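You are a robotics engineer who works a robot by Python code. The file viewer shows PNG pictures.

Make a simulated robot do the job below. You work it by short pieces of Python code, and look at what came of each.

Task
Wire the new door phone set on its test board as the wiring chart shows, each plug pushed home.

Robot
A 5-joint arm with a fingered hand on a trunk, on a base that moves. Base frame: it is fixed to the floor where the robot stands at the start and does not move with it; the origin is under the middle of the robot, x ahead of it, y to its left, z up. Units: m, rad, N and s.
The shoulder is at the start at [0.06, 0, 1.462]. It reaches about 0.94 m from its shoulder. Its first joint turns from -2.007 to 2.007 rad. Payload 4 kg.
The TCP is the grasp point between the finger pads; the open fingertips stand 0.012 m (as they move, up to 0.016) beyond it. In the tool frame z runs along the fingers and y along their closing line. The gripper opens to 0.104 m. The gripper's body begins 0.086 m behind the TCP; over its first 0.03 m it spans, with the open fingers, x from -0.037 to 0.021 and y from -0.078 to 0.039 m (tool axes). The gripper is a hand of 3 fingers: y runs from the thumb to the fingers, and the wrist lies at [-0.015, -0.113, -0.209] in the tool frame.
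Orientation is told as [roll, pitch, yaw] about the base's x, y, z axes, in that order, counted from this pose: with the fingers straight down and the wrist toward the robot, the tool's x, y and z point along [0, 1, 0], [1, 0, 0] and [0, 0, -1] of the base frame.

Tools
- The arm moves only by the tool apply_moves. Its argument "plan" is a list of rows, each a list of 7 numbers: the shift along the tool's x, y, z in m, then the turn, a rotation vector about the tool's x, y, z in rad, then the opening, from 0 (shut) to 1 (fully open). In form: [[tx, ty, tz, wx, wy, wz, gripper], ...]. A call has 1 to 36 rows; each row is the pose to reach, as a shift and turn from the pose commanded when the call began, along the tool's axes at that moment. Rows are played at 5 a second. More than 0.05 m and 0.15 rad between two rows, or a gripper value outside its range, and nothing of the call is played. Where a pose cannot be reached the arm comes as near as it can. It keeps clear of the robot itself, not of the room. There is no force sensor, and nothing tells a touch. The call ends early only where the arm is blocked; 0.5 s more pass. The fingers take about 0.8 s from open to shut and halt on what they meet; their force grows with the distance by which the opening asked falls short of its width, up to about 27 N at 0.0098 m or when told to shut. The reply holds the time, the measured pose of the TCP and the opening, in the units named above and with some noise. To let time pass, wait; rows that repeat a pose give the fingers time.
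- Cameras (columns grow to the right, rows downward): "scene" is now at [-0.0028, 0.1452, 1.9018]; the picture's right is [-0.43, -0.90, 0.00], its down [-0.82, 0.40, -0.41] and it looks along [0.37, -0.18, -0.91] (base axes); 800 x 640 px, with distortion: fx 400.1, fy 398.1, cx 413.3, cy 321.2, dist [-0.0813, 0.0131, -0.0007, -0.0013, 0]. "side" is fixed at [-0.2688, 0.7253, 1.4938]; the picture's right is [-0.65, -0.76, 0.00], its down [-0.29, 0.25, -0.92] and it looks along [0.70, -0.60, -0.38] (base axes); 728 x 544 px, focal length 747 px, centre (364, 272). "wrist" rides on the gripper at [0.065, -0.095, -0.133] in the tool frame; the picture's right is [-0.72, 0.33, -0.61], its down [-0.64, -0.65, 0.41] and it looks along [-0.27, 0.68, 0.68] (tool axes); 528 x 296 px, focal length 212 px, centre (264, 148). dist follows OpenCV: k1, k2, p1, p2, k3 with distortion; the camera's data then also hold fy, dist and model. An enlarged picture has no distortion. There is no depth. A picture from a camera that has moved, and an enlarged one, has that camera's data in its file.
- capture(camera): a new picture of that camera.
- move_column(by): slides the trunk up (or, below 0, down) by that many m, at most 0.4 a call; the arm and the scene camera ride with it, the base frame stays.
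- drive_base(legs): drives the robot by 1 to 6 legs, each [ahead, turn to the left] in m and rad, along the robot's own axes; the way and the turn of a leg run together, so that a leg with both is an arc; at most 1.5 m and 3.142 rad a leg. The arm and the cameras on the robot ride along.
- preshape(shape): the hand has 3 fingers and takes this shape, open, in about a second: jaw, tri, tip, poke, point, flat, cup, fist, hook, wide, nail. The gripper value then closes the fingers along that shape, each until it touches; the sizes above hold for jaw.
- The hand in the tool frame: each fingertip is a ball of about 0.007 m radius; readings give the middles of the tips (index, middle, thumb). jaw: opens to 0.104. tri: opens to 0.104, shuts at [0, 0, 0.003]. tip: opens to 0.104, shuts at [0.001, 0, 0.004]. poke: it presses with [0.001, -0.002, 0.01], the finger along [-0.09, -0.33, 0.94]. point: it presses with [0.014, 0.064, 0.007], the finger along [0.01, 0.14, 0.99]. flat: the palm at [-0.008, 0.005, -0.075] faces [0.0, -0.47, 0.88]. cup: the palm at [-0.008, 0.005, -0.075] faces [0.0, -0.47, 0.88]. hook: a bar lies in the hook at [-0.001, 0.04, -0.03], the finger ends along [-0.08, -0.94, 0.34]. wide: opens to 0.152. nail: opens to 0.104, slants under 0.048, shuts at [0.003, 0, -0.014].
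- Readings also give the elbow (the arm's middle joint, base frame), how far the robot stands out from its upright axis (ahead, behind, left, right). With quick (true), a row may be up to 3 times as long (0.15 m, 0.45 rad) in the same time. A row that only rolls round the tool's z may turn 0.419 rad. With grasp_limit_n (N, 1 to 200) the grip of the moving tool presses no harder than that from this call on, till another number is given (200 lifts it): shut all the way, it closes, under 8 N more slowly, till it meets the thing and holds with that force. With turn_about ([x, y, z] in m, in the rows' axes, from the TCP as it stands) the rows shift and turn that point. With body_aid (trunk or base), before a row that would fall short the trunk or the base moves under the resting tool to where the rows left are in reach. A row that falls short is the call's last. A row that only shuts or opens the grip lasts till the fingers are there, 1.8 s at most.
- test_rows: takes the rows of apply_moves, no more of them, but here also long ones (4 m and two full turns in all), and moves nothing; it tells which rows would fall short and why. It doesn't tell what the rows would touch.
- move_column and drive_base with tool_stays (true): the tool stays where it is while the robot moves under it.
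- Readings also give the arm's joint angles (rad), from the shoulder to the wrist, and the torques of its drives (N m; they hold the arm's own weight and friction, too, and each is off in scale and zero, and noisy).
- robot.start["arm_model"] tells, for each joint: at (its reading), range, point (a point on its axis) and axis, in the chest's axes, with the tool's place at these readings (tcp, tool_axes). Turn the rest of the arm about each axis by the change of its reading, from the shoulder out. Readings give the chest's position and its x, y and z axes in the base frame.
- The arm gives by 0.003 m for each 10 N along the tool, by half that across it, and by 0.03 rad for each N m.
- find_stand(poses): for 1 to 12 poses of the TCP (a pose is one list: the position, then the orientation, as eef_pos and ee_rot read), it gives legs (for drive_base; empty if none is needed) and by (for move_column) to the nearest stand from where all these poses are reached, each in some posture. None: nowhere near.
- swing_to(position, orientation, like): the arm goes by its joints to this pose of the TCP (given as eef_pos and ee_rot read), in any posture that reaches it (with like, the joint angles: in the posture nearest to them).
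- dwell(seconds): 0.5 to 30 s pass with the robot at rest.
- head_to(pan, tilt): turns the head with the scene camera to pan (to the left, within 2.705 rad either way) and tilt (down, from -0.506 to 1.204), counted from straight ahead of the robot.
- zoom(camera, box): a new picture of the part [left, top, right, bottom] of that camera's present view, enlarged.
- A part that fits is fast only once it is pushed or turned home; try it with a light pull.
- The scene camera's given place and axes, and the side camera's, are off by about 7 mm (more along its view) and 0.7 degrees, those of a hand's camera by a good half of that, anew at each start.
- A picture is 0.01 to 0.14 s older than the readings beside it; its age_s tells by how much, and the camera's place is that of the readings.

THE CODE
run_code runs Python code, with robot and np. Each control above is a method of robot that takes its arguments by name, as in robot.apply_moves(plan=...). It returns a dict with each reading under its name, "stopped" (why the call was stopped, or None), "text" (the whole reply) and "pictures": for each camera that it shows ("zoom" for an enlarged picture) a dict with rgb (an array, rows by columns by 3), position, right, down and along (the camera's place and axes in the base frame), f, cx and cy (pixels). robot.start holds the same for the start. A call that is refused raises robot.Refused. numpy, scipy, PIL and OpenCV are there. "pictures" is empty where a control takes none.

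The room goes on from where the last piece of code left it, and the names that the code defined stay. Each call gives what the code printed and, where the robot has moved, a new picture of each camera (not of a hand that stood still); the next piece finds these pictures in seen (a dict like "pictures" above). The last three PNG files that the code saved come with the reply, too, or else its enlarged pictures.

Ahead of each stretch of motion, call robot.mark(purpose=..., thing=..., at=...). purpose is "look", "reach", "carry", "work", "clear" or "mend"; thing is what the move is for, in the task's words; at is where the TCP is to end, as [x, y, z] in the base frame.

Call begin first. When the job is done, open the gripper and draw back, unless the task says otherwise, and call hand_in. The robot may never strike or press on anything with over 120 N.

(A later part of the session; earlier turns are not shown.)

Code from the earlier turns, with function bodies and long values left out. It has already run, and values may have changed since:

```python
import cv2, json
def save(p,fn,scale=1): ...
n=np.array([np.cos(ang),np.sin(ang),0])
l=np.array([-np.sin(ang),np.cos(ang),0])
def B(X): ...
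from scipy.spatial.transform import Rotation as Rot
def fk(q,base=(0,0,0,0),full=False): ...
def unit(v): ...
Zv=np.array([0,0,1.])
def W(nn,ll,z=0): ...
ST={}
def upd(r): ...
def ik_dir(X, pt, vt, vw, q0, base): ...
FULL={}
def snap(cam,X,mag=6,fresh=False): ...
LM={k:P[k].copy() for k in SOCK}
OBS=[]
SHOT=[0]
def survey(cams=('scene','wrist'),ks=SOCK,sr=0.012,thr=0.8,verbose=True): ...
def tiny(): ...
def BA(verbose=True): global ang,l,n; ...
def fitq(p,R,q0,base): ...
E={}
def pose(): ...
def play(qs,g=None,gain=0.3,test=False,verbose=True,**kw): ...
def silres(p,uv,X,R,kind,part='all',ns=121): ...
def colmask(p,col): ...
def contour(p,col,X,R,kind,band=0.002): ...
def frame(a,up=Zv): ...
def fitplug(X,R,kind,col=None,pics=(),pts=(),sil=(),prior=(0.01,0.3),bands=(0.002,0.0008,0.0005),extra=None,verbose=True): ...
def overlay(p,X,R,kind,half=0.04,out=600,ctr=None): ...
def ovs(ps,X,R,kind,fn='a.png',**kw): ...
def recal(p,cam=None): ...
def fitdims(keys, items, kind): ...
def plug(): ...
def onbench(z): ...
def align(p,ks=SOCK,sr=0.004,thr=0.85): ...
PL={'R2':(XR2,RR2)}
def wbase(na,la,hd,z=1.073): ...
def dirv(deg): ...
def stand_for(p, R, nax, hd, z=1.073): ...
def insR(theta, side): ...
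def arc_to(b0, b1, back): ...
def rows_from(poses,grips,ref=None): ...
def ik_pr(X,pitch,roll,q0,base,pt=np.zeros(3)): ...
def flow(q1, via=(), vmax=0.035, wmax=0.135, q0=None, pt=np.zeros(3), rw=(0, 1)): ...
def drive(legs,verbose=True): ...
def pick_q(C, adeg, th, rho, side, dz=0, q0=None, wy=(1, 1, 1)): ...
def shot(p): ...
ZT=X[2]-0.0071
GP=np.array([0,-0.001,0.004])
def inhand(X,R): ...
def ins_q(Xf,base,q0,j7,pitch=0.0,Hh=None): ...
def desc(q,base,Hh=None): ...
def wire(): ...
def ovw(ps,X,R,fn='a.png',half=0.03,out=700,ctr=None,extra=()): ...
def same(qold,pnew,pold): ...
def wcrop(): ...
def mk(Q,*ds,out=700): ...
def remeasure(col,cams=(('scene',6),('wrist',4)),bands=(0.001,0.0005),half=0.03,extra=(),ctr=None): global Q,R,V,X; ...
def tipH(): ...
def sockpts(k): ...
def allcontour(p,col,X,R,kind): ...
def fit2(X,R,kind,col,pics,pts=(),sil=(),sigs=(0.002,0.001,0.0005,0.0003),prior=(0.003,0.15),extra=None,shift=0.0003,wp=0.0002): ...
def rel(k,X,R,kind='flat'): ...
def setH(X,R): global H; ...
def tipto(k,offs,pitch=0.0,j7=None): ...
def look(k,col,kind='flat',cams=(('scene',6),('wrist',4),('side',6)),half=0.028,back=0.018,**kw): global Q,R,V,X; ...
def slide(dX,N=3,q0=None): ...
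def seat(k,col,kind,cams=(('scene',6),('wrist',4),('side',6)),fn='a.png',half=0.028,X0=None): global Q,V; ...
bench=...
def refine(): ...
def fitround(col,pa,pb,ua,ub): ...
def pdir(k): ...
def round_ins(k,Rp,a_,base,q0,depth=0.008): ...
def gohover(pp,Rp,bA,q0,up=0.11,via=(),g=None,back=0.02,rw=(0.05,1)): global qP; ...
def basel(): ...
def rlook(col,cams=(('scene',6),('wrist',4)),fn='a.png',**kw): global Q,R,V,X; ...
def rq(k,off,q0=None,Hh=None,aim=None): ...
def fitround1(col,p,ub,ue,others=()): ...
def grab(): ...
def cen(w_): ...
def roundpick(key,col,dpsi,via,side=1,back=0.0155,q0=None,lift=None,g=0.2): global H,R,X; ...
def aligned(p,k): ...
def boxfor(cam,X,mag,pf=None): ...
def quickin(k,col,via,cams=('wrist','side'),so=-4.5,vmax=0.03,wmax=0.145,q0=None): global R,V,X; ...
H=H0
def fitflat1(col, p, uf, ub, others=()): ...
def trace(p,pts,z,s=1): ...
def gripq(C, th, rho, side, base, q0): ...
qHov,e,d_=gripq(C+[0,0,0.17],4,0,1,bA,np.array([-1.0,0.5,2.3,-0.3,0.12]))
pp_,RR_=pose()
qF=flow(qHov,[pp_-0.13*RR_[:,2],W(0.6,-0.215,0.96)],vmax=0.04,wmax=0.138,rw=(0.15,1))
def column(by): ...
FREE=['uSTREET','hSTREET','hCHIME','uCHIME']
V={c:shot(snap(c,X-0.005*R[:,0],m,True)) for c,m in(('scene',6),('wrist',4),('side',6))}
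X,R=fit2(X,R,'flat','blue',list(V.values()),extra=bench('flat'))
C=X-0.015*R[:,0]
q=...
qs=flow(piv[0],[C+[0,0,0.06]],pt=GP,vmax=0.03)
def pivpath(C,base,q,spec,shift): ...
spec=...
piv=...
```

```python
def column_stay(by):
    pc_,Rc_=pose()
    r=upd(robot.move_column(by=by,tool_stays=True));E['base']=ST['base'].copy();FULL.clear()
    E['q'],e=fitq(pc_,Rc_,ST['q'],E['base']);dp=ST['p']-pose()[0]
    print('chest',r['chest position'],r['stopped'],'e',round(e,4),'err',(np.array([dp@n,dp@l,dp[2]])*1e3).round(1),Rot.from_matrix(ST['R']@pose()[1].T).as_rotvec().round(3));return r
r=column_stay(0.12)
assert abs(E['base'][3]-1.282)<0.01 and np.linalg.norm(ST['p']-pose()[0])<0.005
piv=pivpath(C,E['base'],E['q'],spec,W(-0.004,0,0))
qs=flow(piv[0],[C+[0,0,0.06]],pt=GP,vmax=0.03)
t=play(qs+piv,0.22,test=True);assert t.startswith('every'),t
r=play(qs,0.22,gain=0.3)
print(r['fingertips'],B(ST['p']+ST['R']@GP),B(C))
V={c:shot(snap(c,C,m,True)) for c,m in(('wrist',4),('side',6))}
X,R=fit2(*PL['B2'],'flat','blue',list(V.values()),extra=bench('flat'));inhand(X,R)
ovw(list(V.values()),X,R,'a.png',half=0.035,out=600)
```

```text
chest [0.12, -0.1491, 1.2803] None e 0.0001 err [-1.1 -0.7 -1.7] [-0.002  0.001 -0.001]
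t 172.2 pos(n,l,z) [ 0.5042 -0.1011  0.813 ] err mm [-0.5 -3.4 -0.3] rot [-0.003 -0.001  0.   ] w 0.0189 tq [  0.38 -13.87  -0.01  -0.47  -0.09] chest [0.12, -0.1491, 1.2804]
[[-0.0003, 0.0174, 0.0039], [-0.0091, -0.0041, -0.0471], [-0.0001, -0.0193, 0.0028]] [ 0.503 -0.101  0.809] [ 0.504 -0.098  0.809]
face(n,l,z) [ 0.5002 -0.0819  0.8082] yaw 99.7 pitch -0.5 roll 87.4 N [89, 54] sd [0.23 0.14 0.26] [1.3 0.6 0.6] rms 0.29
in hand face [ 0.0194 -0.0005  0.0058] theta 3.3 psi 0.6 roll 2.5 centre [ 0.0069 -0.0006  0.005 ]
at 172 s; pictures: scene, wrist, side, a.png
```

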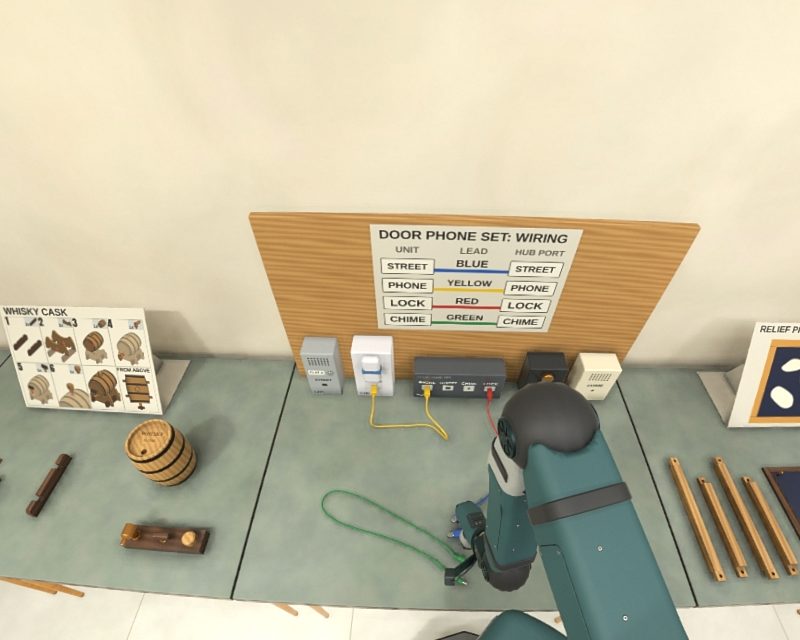

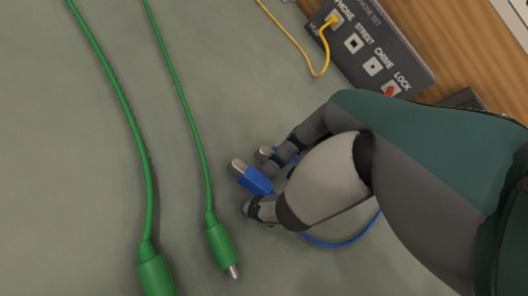

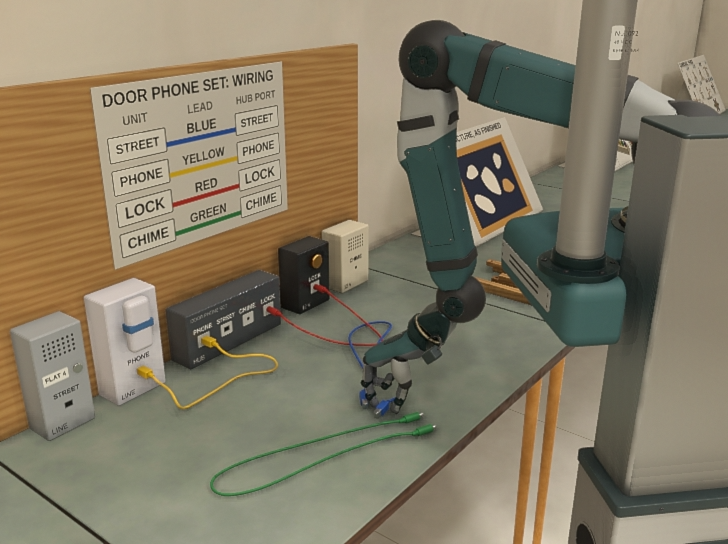

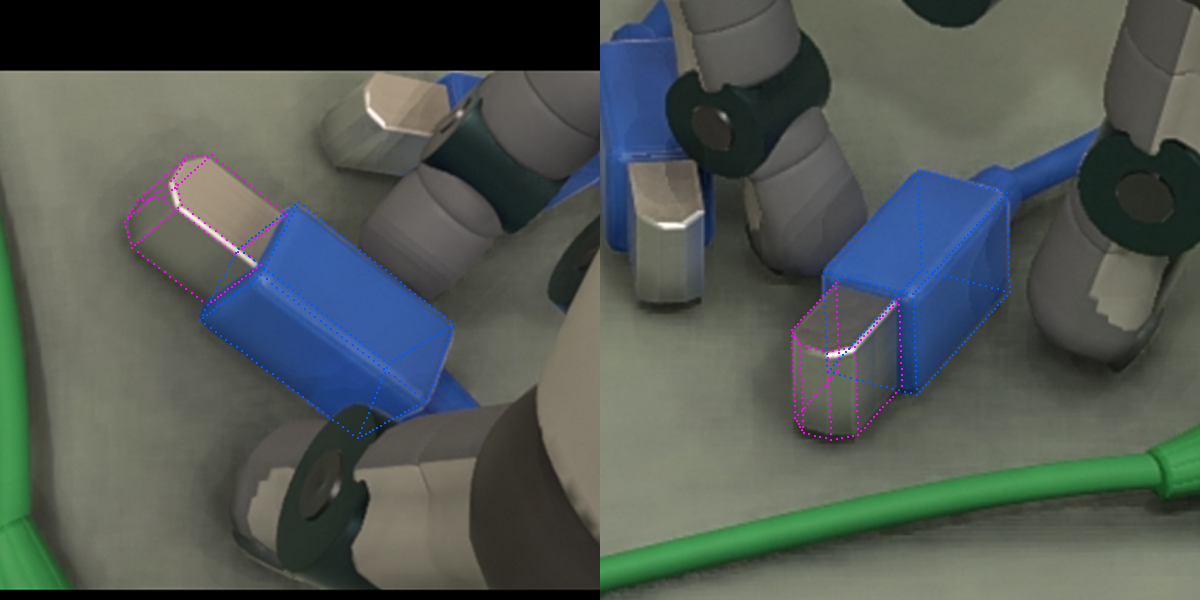

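```python
pp_,RR_=pose();C2=pp_+RR_@GP+0.005*R[:,0];C2[2]=ZT+0.0078
piv=pivpath(C2,E['base'],E['q'],spec,W(-0.004,0,0))
robot.mark(purpose='work',thing='turn the blue plug toward the board',at=[float(x) for x in fk(piv[-1],E['base'])[0]])
r=play([piv[0],piv[0]]+piv[1:],[0.22]+[0]*len(piv),gain=0,grasp_limit_n=2)
print(r['fingertips'],B(ST['p']+ST['R']@GP))
a_=dirv(56);Xg=ST['p']+ST['R']@GP+0.014*a_;Xg[2]=ZT+0.0071
V={c:shot(snap(c,Xg-0.008*a_,m,True)) for c,m in(('wrist',4),('side',6),('scene',6))}
X,R=fit2(Xg,np.c_[a_,Zv,np.cross(a_,Zv)],'flat','blue',list(V.values()));inhand(X,R)
ovw(list(V.values()),X,R,'a.png',half=0.035,out=600)
```

```text
t 175.5 pos(n,l,z) [ 0.4971 -0.0961  0.8108] err mm [-0.4  0.8 -0.4] rot [-0.002 -0.     0.004] w 0.0074 tq [  0.16 -12.78   2.51  -0.7   -0.11] chest [0.12, -0.1492, 1.2804]
[[0.0008, 0.0133, 0.004], [-0.009, -0.0043, -0.0508], [0.001, -0.0109, 0.0027]] [ 0.498 -0.093  0.808]
face(n,l,z) [ 0.5039 -0.0812  0.8122] yaw 64.9 pitch 7.1 roll 82.4 N [20, 54, 80] sd [0.16 0.09 0.19] [1.1 0.5 0.8] rms 0.47
in hand face [ 0.0108 -0.0024  0.012 ] theta 46.0 psi -7.5 roll 8.6 centre [ 0.0022 -0.0007  0.0031]
at 176 s; pictures: scene, wrist, side, a.png
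```

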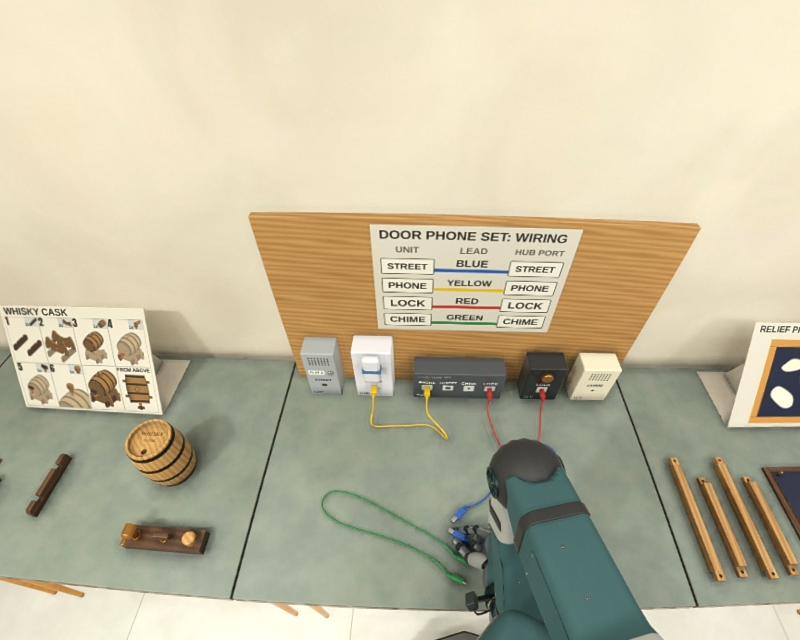

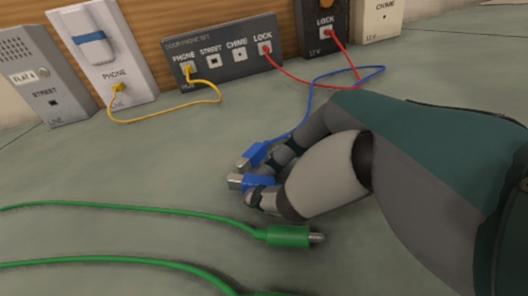

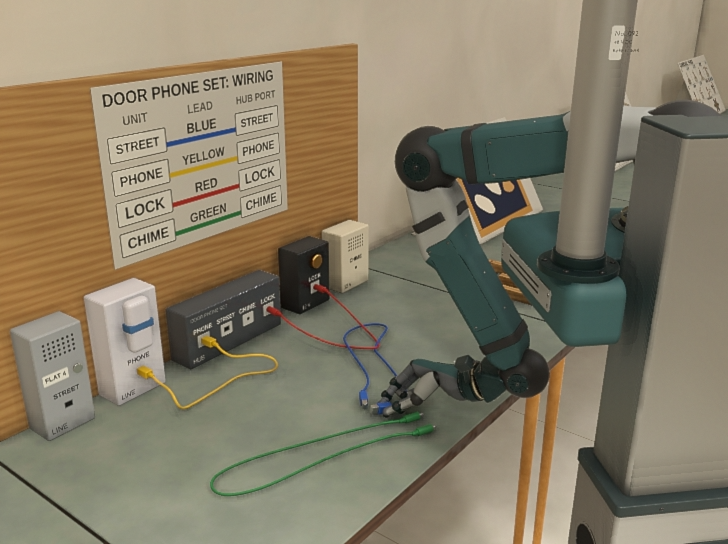

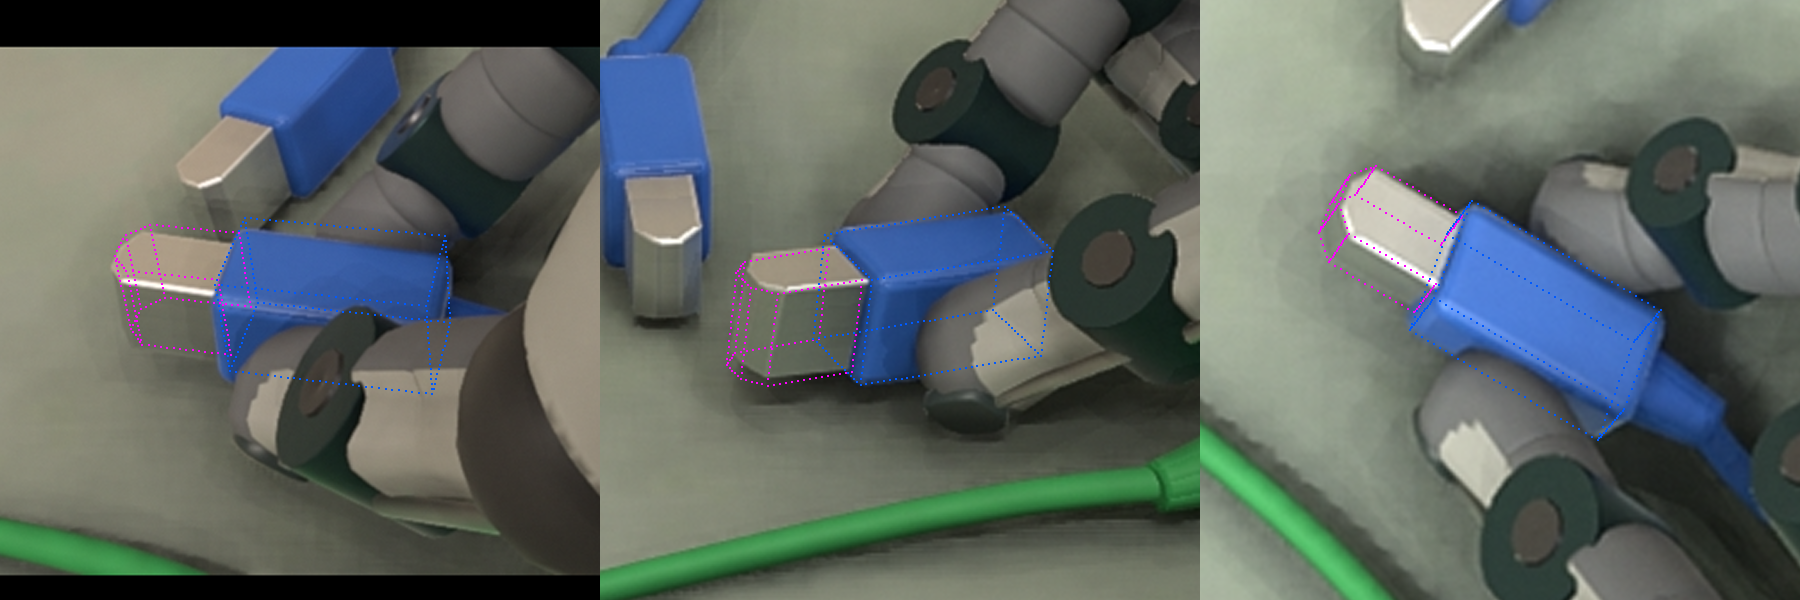

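```python
X,R=fit2(X,R,'flat','blue',list(V.values()),sigs=(0.001,0.0007,0.0005,0.0003));inhand(X,R)
ovw(list(V.values()),X,R,'a.png',half=0.03,out=600)
setH(X,R)
bI=E['base'].copy();bI[3]=1.06
qI,e=ins_q(LM['uSTREET']+0.012*n,bI,np.array([-1.3,1.0,1.0,0.3,3.0]),3.0,0,H);print(e,desc(qI,bI))
print('GP in plug frame',R.T@(ST['p']+ST['R']@GP-X))
```

```text
face(n,l,z) [ 0.5039 -0.0814  0.812 ] yaw 63.3 pitch 1.5 roll 86.9 N [16, 35, 82] sd [0.15 0.11 0.21] [1.2 0.5 1. ] rms 0.56
in hand face [ 0.0105 -0.0023  0.012 ] theta 51.8 psi -6.5 roll 7.9 centre [ 0.0029 -0.0009  0.0023]
2.2347152240455494e-09 {'yaw': 1.6, 'pitch': 0.0, 'roll': 4.0, 'reach': 0.681, 'q': array([-1.353,  1.319,  0.657,  0.456,  3.   ])}
GP in plug frame [-0.0129 -0.0033  0.0003]
at 176 s; pictures: a.png
```

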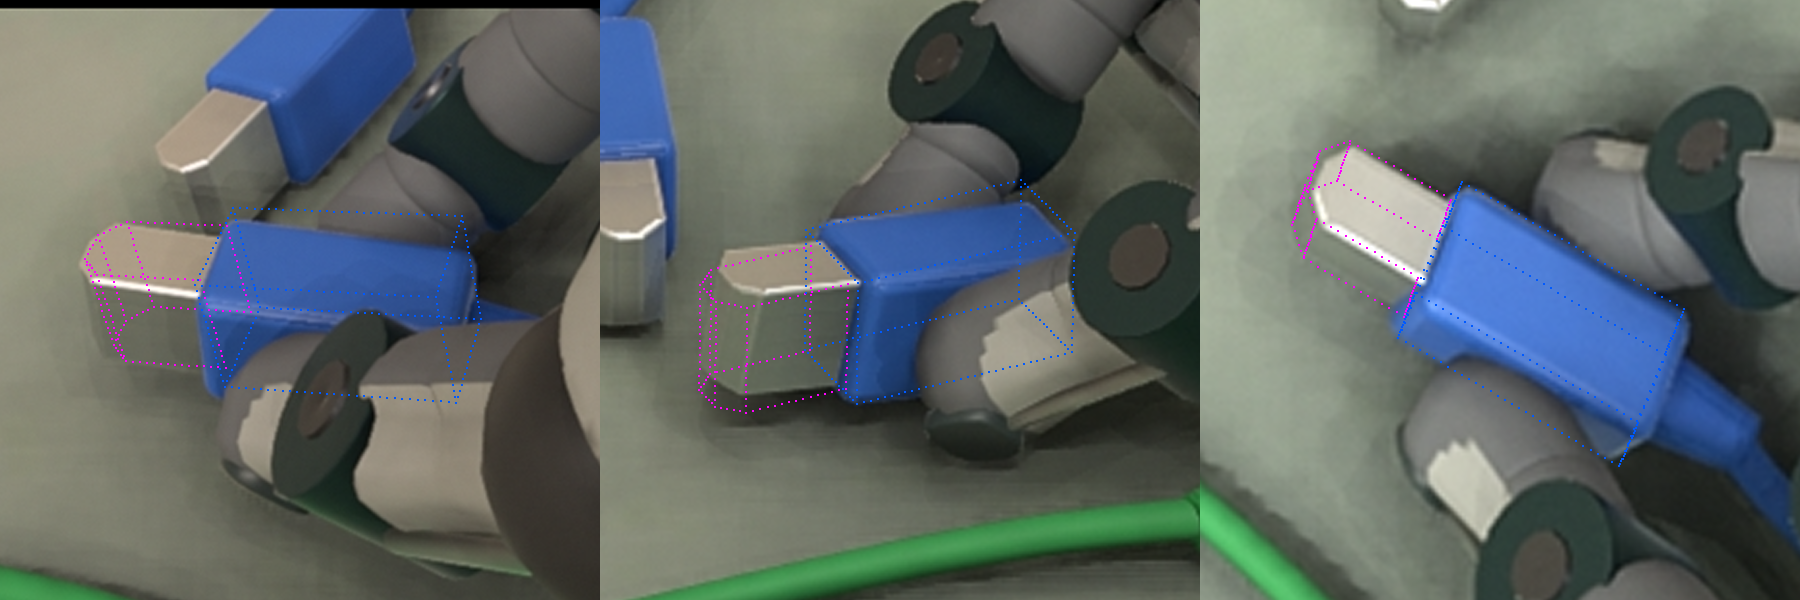

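```python
robot.mark(purpose='reach',thing='firm pinch on the blue plug',at=[float(x) for x in pose()[0]])
q1=slide(np.array([0,0,0.0008])-0.001*dirv(58),1)[0]
r=play([E['q'],q1,q1,q1],[0.11,0.11,0,0],gain=0,grasp_limit_n=14)
print(r['fingertips'],B(ST['p']+ST['R']@GP))
a_=dirv(61);Xg=ST['p']+ST['R']@GP+0.014*a_;Xg[2]=ZT+0.0075
V={c:shot(snap(c,Xg-0.008*a_,m,True)) for c,m in(('wrist',4),('side',6),('scene',6))}
X,R=fit2(Xg,np.c_[a_,Zv,np.cross(a_,Zv)],'flat','blue',list(V.values()));inhand(X,R)
Q=ovw(list(V.values()),X,R,'a.png',half=0.03,out=600)
```

```text
t 177.9 pos(n,l,z) [ 0.496  -0.0972  0.8114] err mm [-1.   0.6 -0.6] rot [-0.003  0.     0.004] w 0.0086 tq [  1.02 -13.51   2.42  -0.85  -0.17] chest [0.1201, -0.1491, 1.2804]
[[0.0013, 0.0106, 0.0034], [-0.0091, -0.0033, -0.0505], [0.001, -0.0116, 0.0029]] [ 0.497 -0.094  0.809]
face(n,l,z) [ 0.5009 -0.0818  0.8098] yaw 69.9 pitch -0.1 roll 89.0 N [56, 26, 95] sd [0.16 0.08 0.21] [1.  0.5 0.8] rms 0.48
in hand face [ 0.0081 -0.0044  0.0133] theta 52.8 psi -13.3 roll 4.0 centre [ 0.0008 -0.0016  0.0036]
at 178 s; pictures: scene, wrist, side, a.png
```

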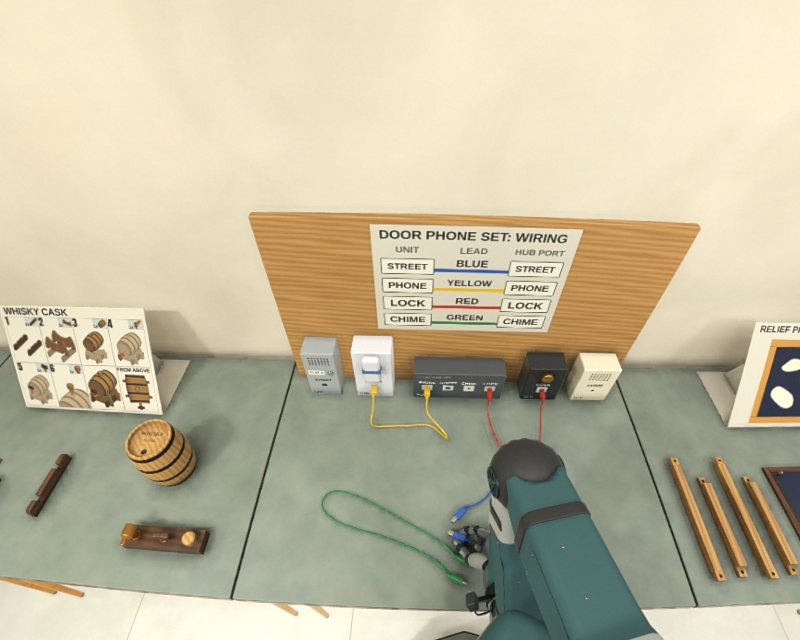

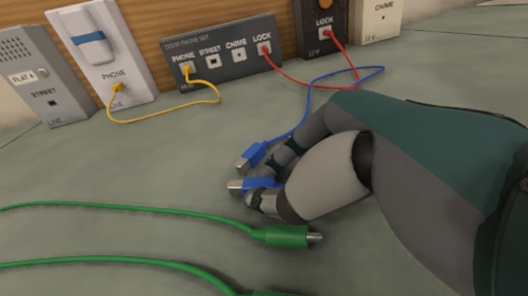

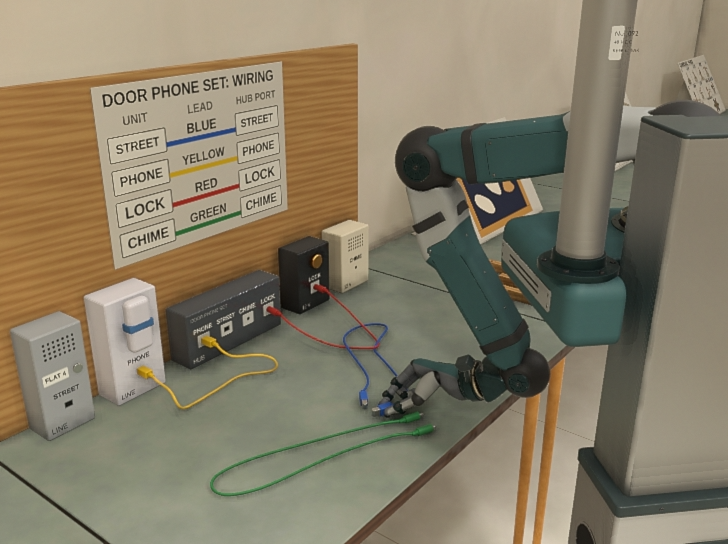

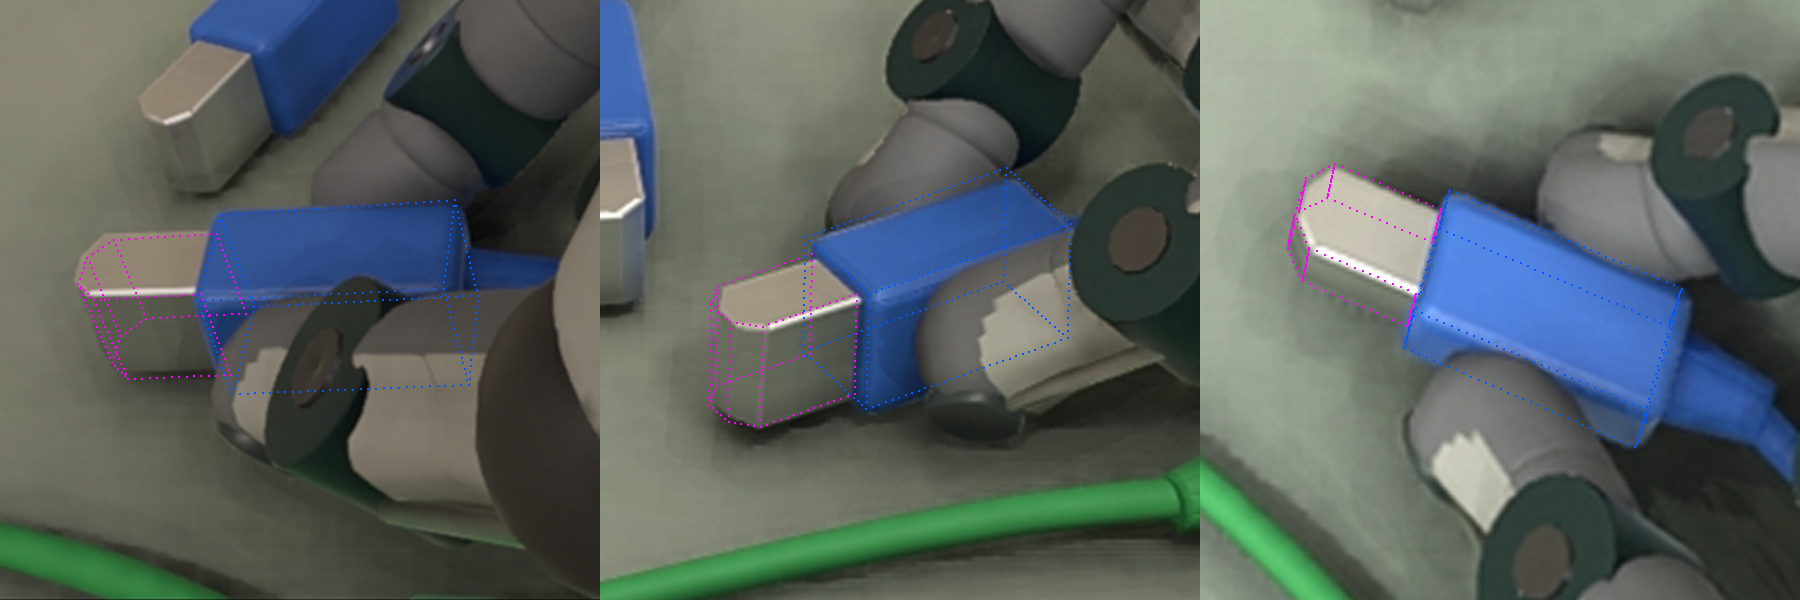

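```python
setH(X,R)
qI,e=ins_q(LM['uSTREET']+0.012*n,bI,np.array([-1.3,1.0,1.0,0.3,3.0]),3.0,0,H);print('ins',e,desc(qI,bI))
CL=W(0.68,-0.22,0.83)
def pullq(P,q0,cl=None):
    cl=CL if cl is None else cl
    q,e=ik_dir(P,GP,H['R'][:,0],unit(P-cl-[0,0,0.03]),q0,E['base']);return q,e
P1=W(0.62,0.14,1.0)
q1,e=pullq(P1,np.array([-1.4,1.2,1.6,-1.2,1.1]));print(e,desc(q1,E['base']))
Cg=pose()[0]+pose()[1]@GP
qs=flow(q1,[Cg+W(0.012,0.005,0.08),W(0.58,-0.04,0.95)],pt=GP,vmax=0.025)
t=play(qs,0,test=True);print(len(qs),t)
assert t.startswith('every')
robot.mark(purpose='carry',thing='blue plug: draw its lead out of the red loop',at=[float(x) for x in fk(q1,E['base'])[0]])
r=play(qs,0,gain=0.3,grasp_limit_n=20)
def watch(ctr=W(0.68,-0.2,0.84),ms=(3.5,3.5)):
    ps=[snap(c,ctr,m,True) for c,m in zip(('scene','side'),ms)]
    save(np.hstack([cv2.resize(p['rgb'],(int(p['rgb'].shape[1]*700/p['rgb'].shape[0]),700)) for p in ps if p is not None]),'a.png');return ps
ps=watch()
```

```text
ins 0.000720393143366281 {'yaw': 4.0, 'pitch': 0.4, 'roll': 11.2, 'reach': 0.698, 'q': array([-1.35 ,  1.51 ,  0.22 ,  0.824,  3.   ])}
0.0002773186496158046 {'yaw': 99.3, 'pitch': 21.0, 'roll': 38.7, 'reach': 0.538, 'q': array([-1.325,  1.531,  1.597, -2.007,  1.031])}
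16 would fall short: row 5, 6, 7, 8, 9, 10, 11, 12, 13, 14, 15 (row 5: joint 4 at its end (1 is at the shoulder); short by 0.009 m and 0.035 rad; another posture of the arm reaches the last pose; with body_aid the robot looks for a place from which the rows are in reach)
fingertips at the last pose, as now bent (base frame): [[0.588, 0.254, 1.008], [0.57, 0.205, 0.988], [0.571, 0.259, 0.993]]
Traceback (most recent call last):
  File "code103", line 12, in <module>
    assert t.startswith('every')
           ~~~~~~~~~~~~^^^^^^^^^
AssertionError
at 178 s; pictures: scene, wrist, side
```

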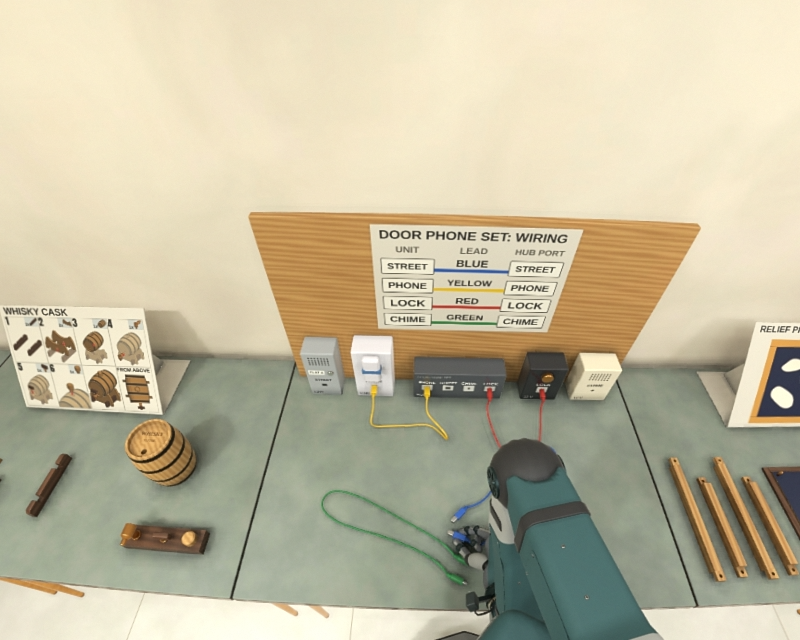

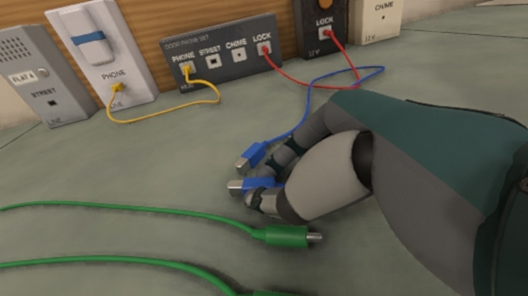

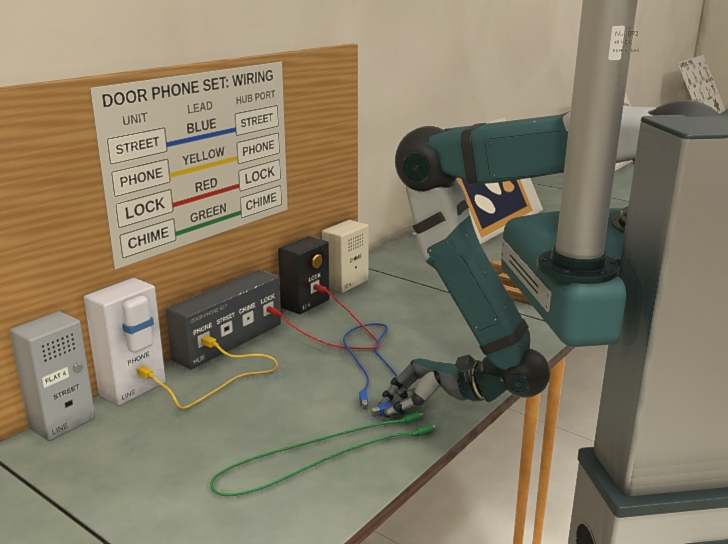

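```python
print(E['q'],E['q'][1:4].sum())
q1,e=ik_pr(P1,1.62,1.15,np.array([-1.4,1.2,1.6,-1.2,1.1]),E['base'],GP);print(e,desc(q1,E['base']))
qs=flow(q1,[Cg+W(0.015,0.006,0.08),W(0.58,-0.04,0.95)],pt=GP,vmax=0.025,rw=(0.2,1))
t=play(qs,0,test=True);print(len(qs),t)
assert t.startswith('every')
robot.mark(purpose='carry',thing='blue plug: draw its lead out of the red loop',at=[float(x) for x in fk(q1,E['base'])[0]])
r=play(qs,0,gain=0.3,grasp_limit_n=20)
def watch(ctr=W(0.68,-0.2,0.84),ms=(3.5,3.5)):
    ps=[snap(c,ctr,m,True) for c,m in zip(('scene','side'),ms)]
    save(np.hstack([cv2.resize(p['rgb'],(int(p['rgb'].shape[1]*700/p['rgb'].shape[0]),700)) for p in ps if p is not None]),'a.png');return ps
ps=watch()
def hlook(col,kind,cams=(('wrist',4),('side',6),('scene',6)),fn='b.png'):
    global X,R,V,Q
    X,R=plug();V={c:snap(c,X,m,True) for c,m in cams};V={c:p for c,p in V.items() if p is not None}
    X,R=fit2(X,R,kind,col,list(V.values()));inhand(X,R)
    Q=ovw(list(V.values()),X,R,fn,half=0.03,out=600) if kind=='flat' else ovs(list(V.values()),X,R,kind,fn,half=0.03,out=600)
hlook('blue','flat')
```

```text
[-0.9708  1.6207  2.1211 -1.743   1.0884] 1.9988514583613668
2.3071765425401435e-13 {'yaw': 91.4, 'pitch': 14.1, 'roll': 67.3, 'reach': 0.45, 'q': array([-1.324,  1.199,  1.955, -1.535,  1.15 ])}
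16 every row is in reach
fingertips at the last pose, as now bent (base frame): [[0.591, 0.256, 1.004], [0.57, 0.204, 1.006], [0.569, 0.258, 0.997]]
t 179.4 pos(n,l,z) [ 0.5309 -0.0697  0.8945] err mm [ -88.5 -205.9 -106.9] rot [-0.209  0.218 -0.291] w 0.0086 tq [  0.61 -15.08   1.82  -0.89  -0.15] chest [0.1201, -0.1492, 1.2803]
face(n,l,z) [0.6042 0.0843 0.9607] yaw 85.3 pitch 10.8 roll 72.5 N [] sd [3. 3. 3.] [8.6 8.6 8.6] rms 0.0
in hand face [ 0.1479 -0.0087  0.1072] theta 42.1 psi -24.4 roll -0.0 centre [ 0.1395 -0.0035  0.0996]
at 180 s; pictures: scene, wrist, side, a.png, b.png
```

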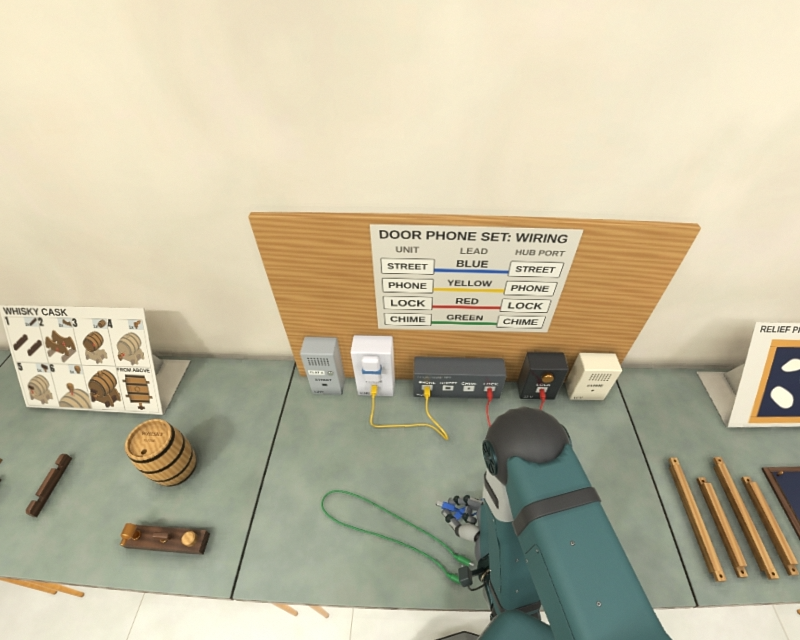

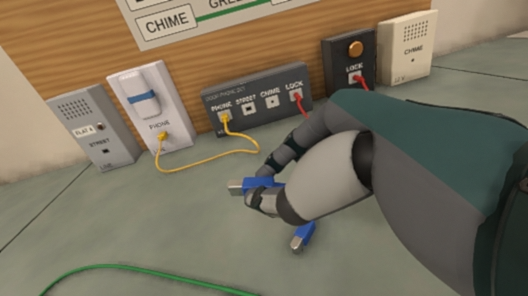

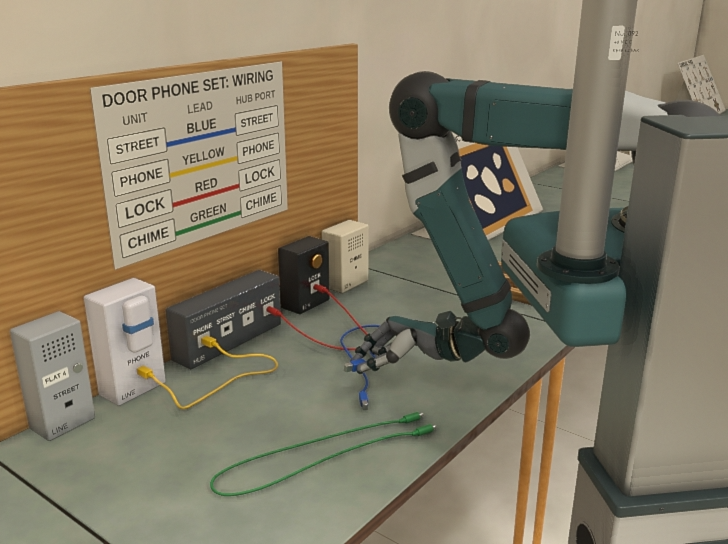

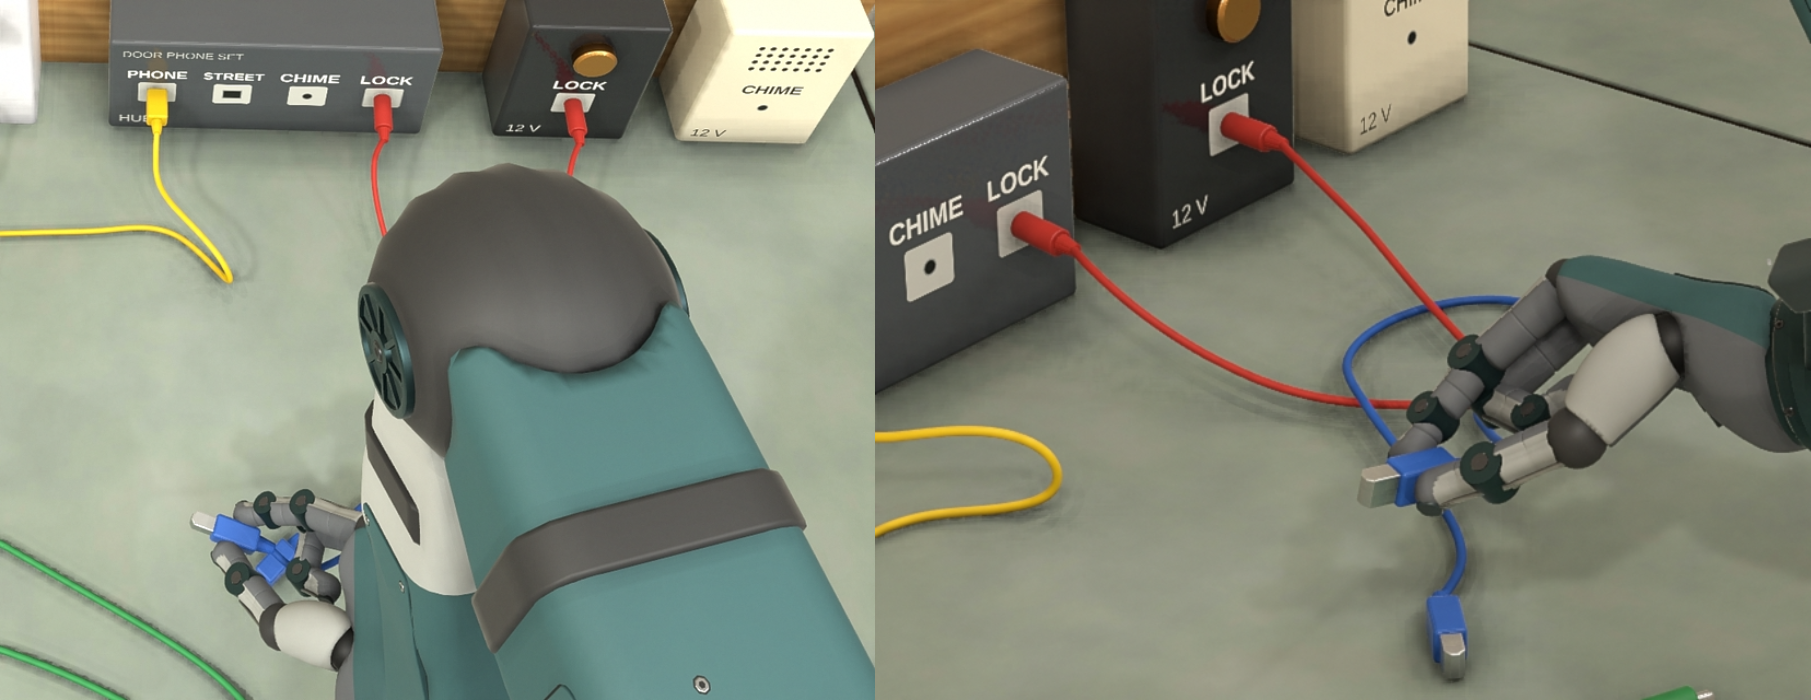

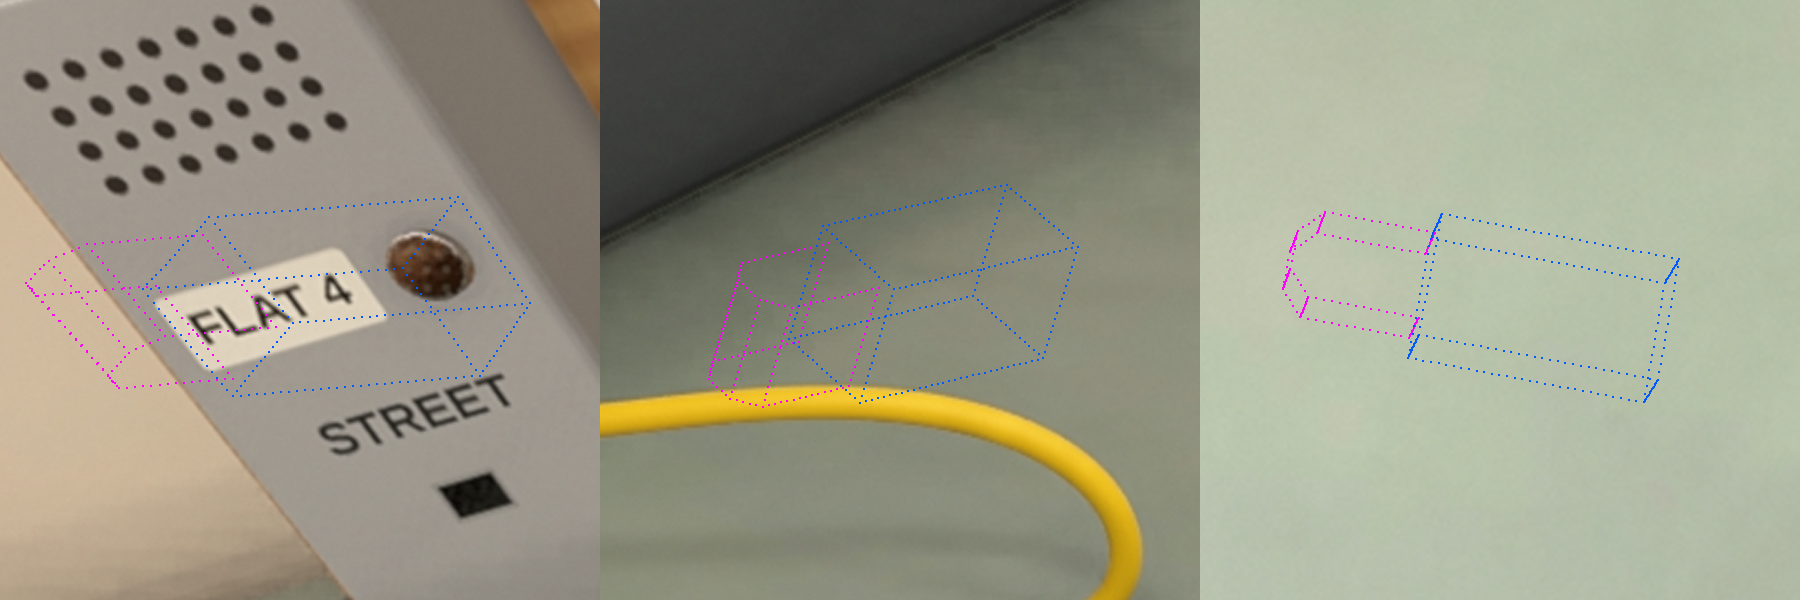

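```python
print(r['text']);print([q.round(3) for q in qs[:7]])
E['q'],e=fitq(ST['p'],ST['R'],ST['q'],E['base']);print(E['q'],e)
hlook('blue','flat')
```

```text
t: 179.4
eef_pos: [0.5343, 0.0348, 0.8945]
ee_rot: [1.009, -0.137, -0.354]
width: 0.0086
shape: tip
fingertips: [[0.0013, 0.0106, 0.0034], [-0.0091, -0.0024, -0.0582], [0.001, -0.0116, 0.0029]]
joint angles: [-1.023, 1.389, 0.0, 2.26, 0.0, -1.733, 1.101]
joint torques: [0.61, -15.08, 0.96, 1.82, -0.07, -0.89, -0.15]
elbow: [0.4779, -0.0332, 1.3048]
out of reach, approached as far as the arm can: row 5 (row 5: the arm would meet the robot's body; short by 0.008 m and 0.017 rad)
joints allow a turn about the tool's z of: [0.0, 0.0]
trunk travel left (down, up): [-0.796, 0.194]
robot x, y, heading: [0.1197, -0.15, -0.575]
stands out: [0.313, 0.286, 0.398, 0.326]
chest position: [0.1201, -0.1492, 1.2803]
chest axes: [[0.8399, -0.5427, -0.0001], [0.5427, 0.8399, -0.0001], [0.0002, 0.0001, 1.0]]
head pan, tilt: [0.801, 0.799]
[array([-0.972,  1.592,  2.147, -1.74 ,  1.088]), array([-0.979,  1.519,  2.203, -1.724,  1.088]), array([-0.991,  1.455,  2.241, -1.71 ,  1.091]), array([-1.008,  1.415,  2.253, -1.725,  1.098]), array([-1.03 ,  1.378,  2.255, -1.73 ,  1.104]), array([-1.055,  1.343,  2.249, -1.727,  1.11 ]), array([-1.082,  1.312,  2.236, -1.717,  1.116])]
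[-1.0201  1.3891  2.2591 -1.7314  1.0996] 0.000263149960475843
face(n,l,z) [ 0.5364 -0.0533  0.8928] yaw 72.7 pitch 3.1 roll 85.1 N [24, 29, 66] sd [0.25 0.08 0.22] [1.9 0.7 0.8] rms 0.54
in hand face [ 0.008  -0.0041  0.0149] theta 52.6 psi -13.6 roll 12.3 centre [ 0.0007 -0.0012  0.0052]
at 180 s; pictures: b.png
```

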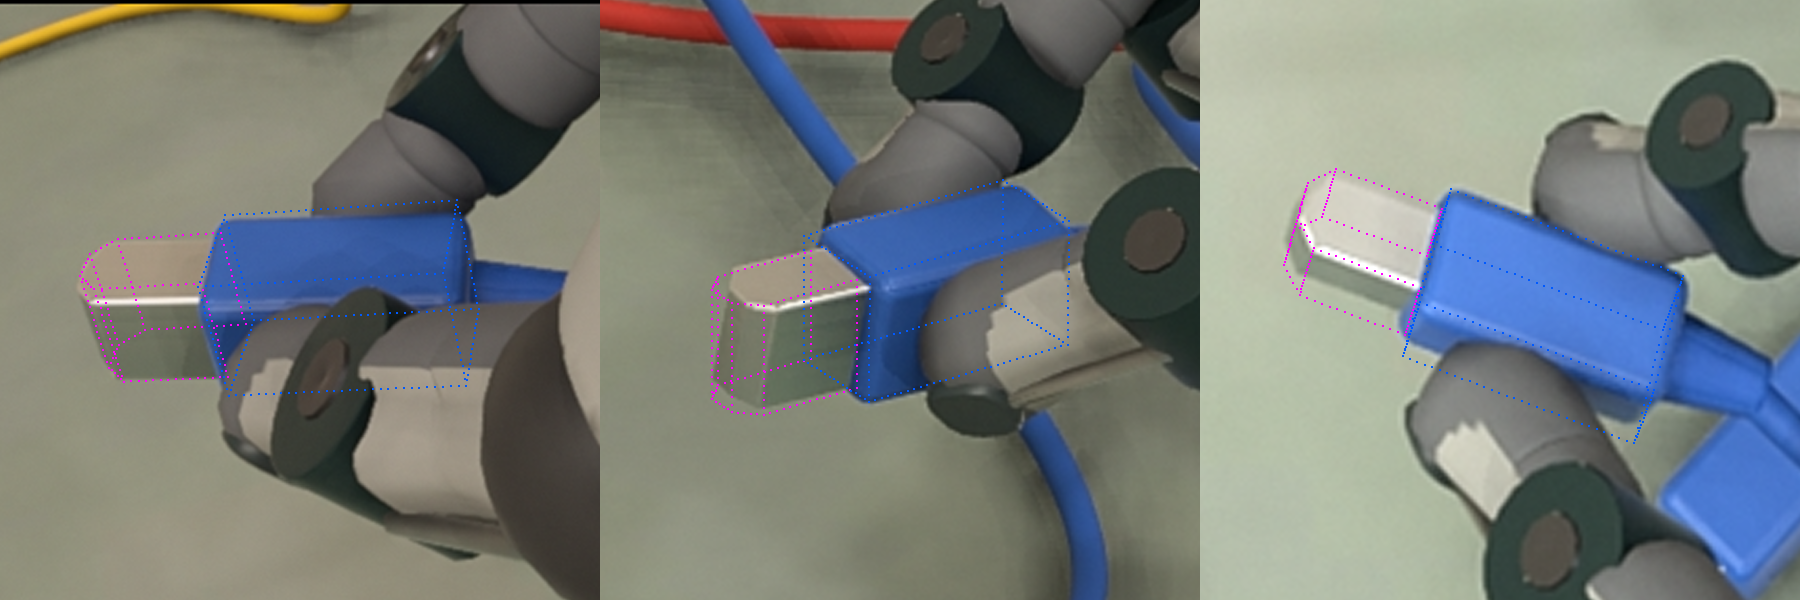

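```python
_play=play
def play(qs,g=None,gain=0.3,test=False,verbose=True,**kw):
    r=_play(qs,g,gain,test,verbose,**kw)
    if not test and 'out of reach' in r['text']:
        print([x for x in r['text'].split('\n') if 'out of reach' in x]);E['q'],e=fitq(ST['p'],ST['R'],ST['q'],E['base'])
    return r
Cg=pose()[0]+pose()[1]@GP
qs=flow(q1,[Cg+W(0.075,0.03,0.005),W(0.625,0.04,0.95)],pt=GP,vmax=0.025,rw=(0.3,1))
t=play(qs,0,test=True);print(len(qs),t.split('\n')[0])
assert t.startswith('every')
r=play(qs,0,gain=0.3)
ps=watch()
hlook('blue','flat')
```

```text
13 every row is in reach
t 182.8 pos(n,l,z) [0.618  0.1368 1.001 ] err mm [-1.4  0.6 -0.4] rot [-0.002  0.006  0.003] w 0.0086 tq [  0.36 -17.52  -1.29  -1.18  -0.05] chest [0.1201, -0.1491, 1.2804]
face(n,l,z) [0.6216 0.1532 1.004 ] yaw 84.0 pitch 23.3 roll 62.6 N [32, 60, 87] sd [0.15 0.11 0.15] [0.9 0.4 0.7] rms 0.36
in hand face [ 0.0082 -0.0007  0.015 ] theta 46.8 psi -3.6 roll 5.2 centre [-0.0004  0.0001  0.0059]
at 190 s; pictures: scene, wrist, side, a.png, b.png
```

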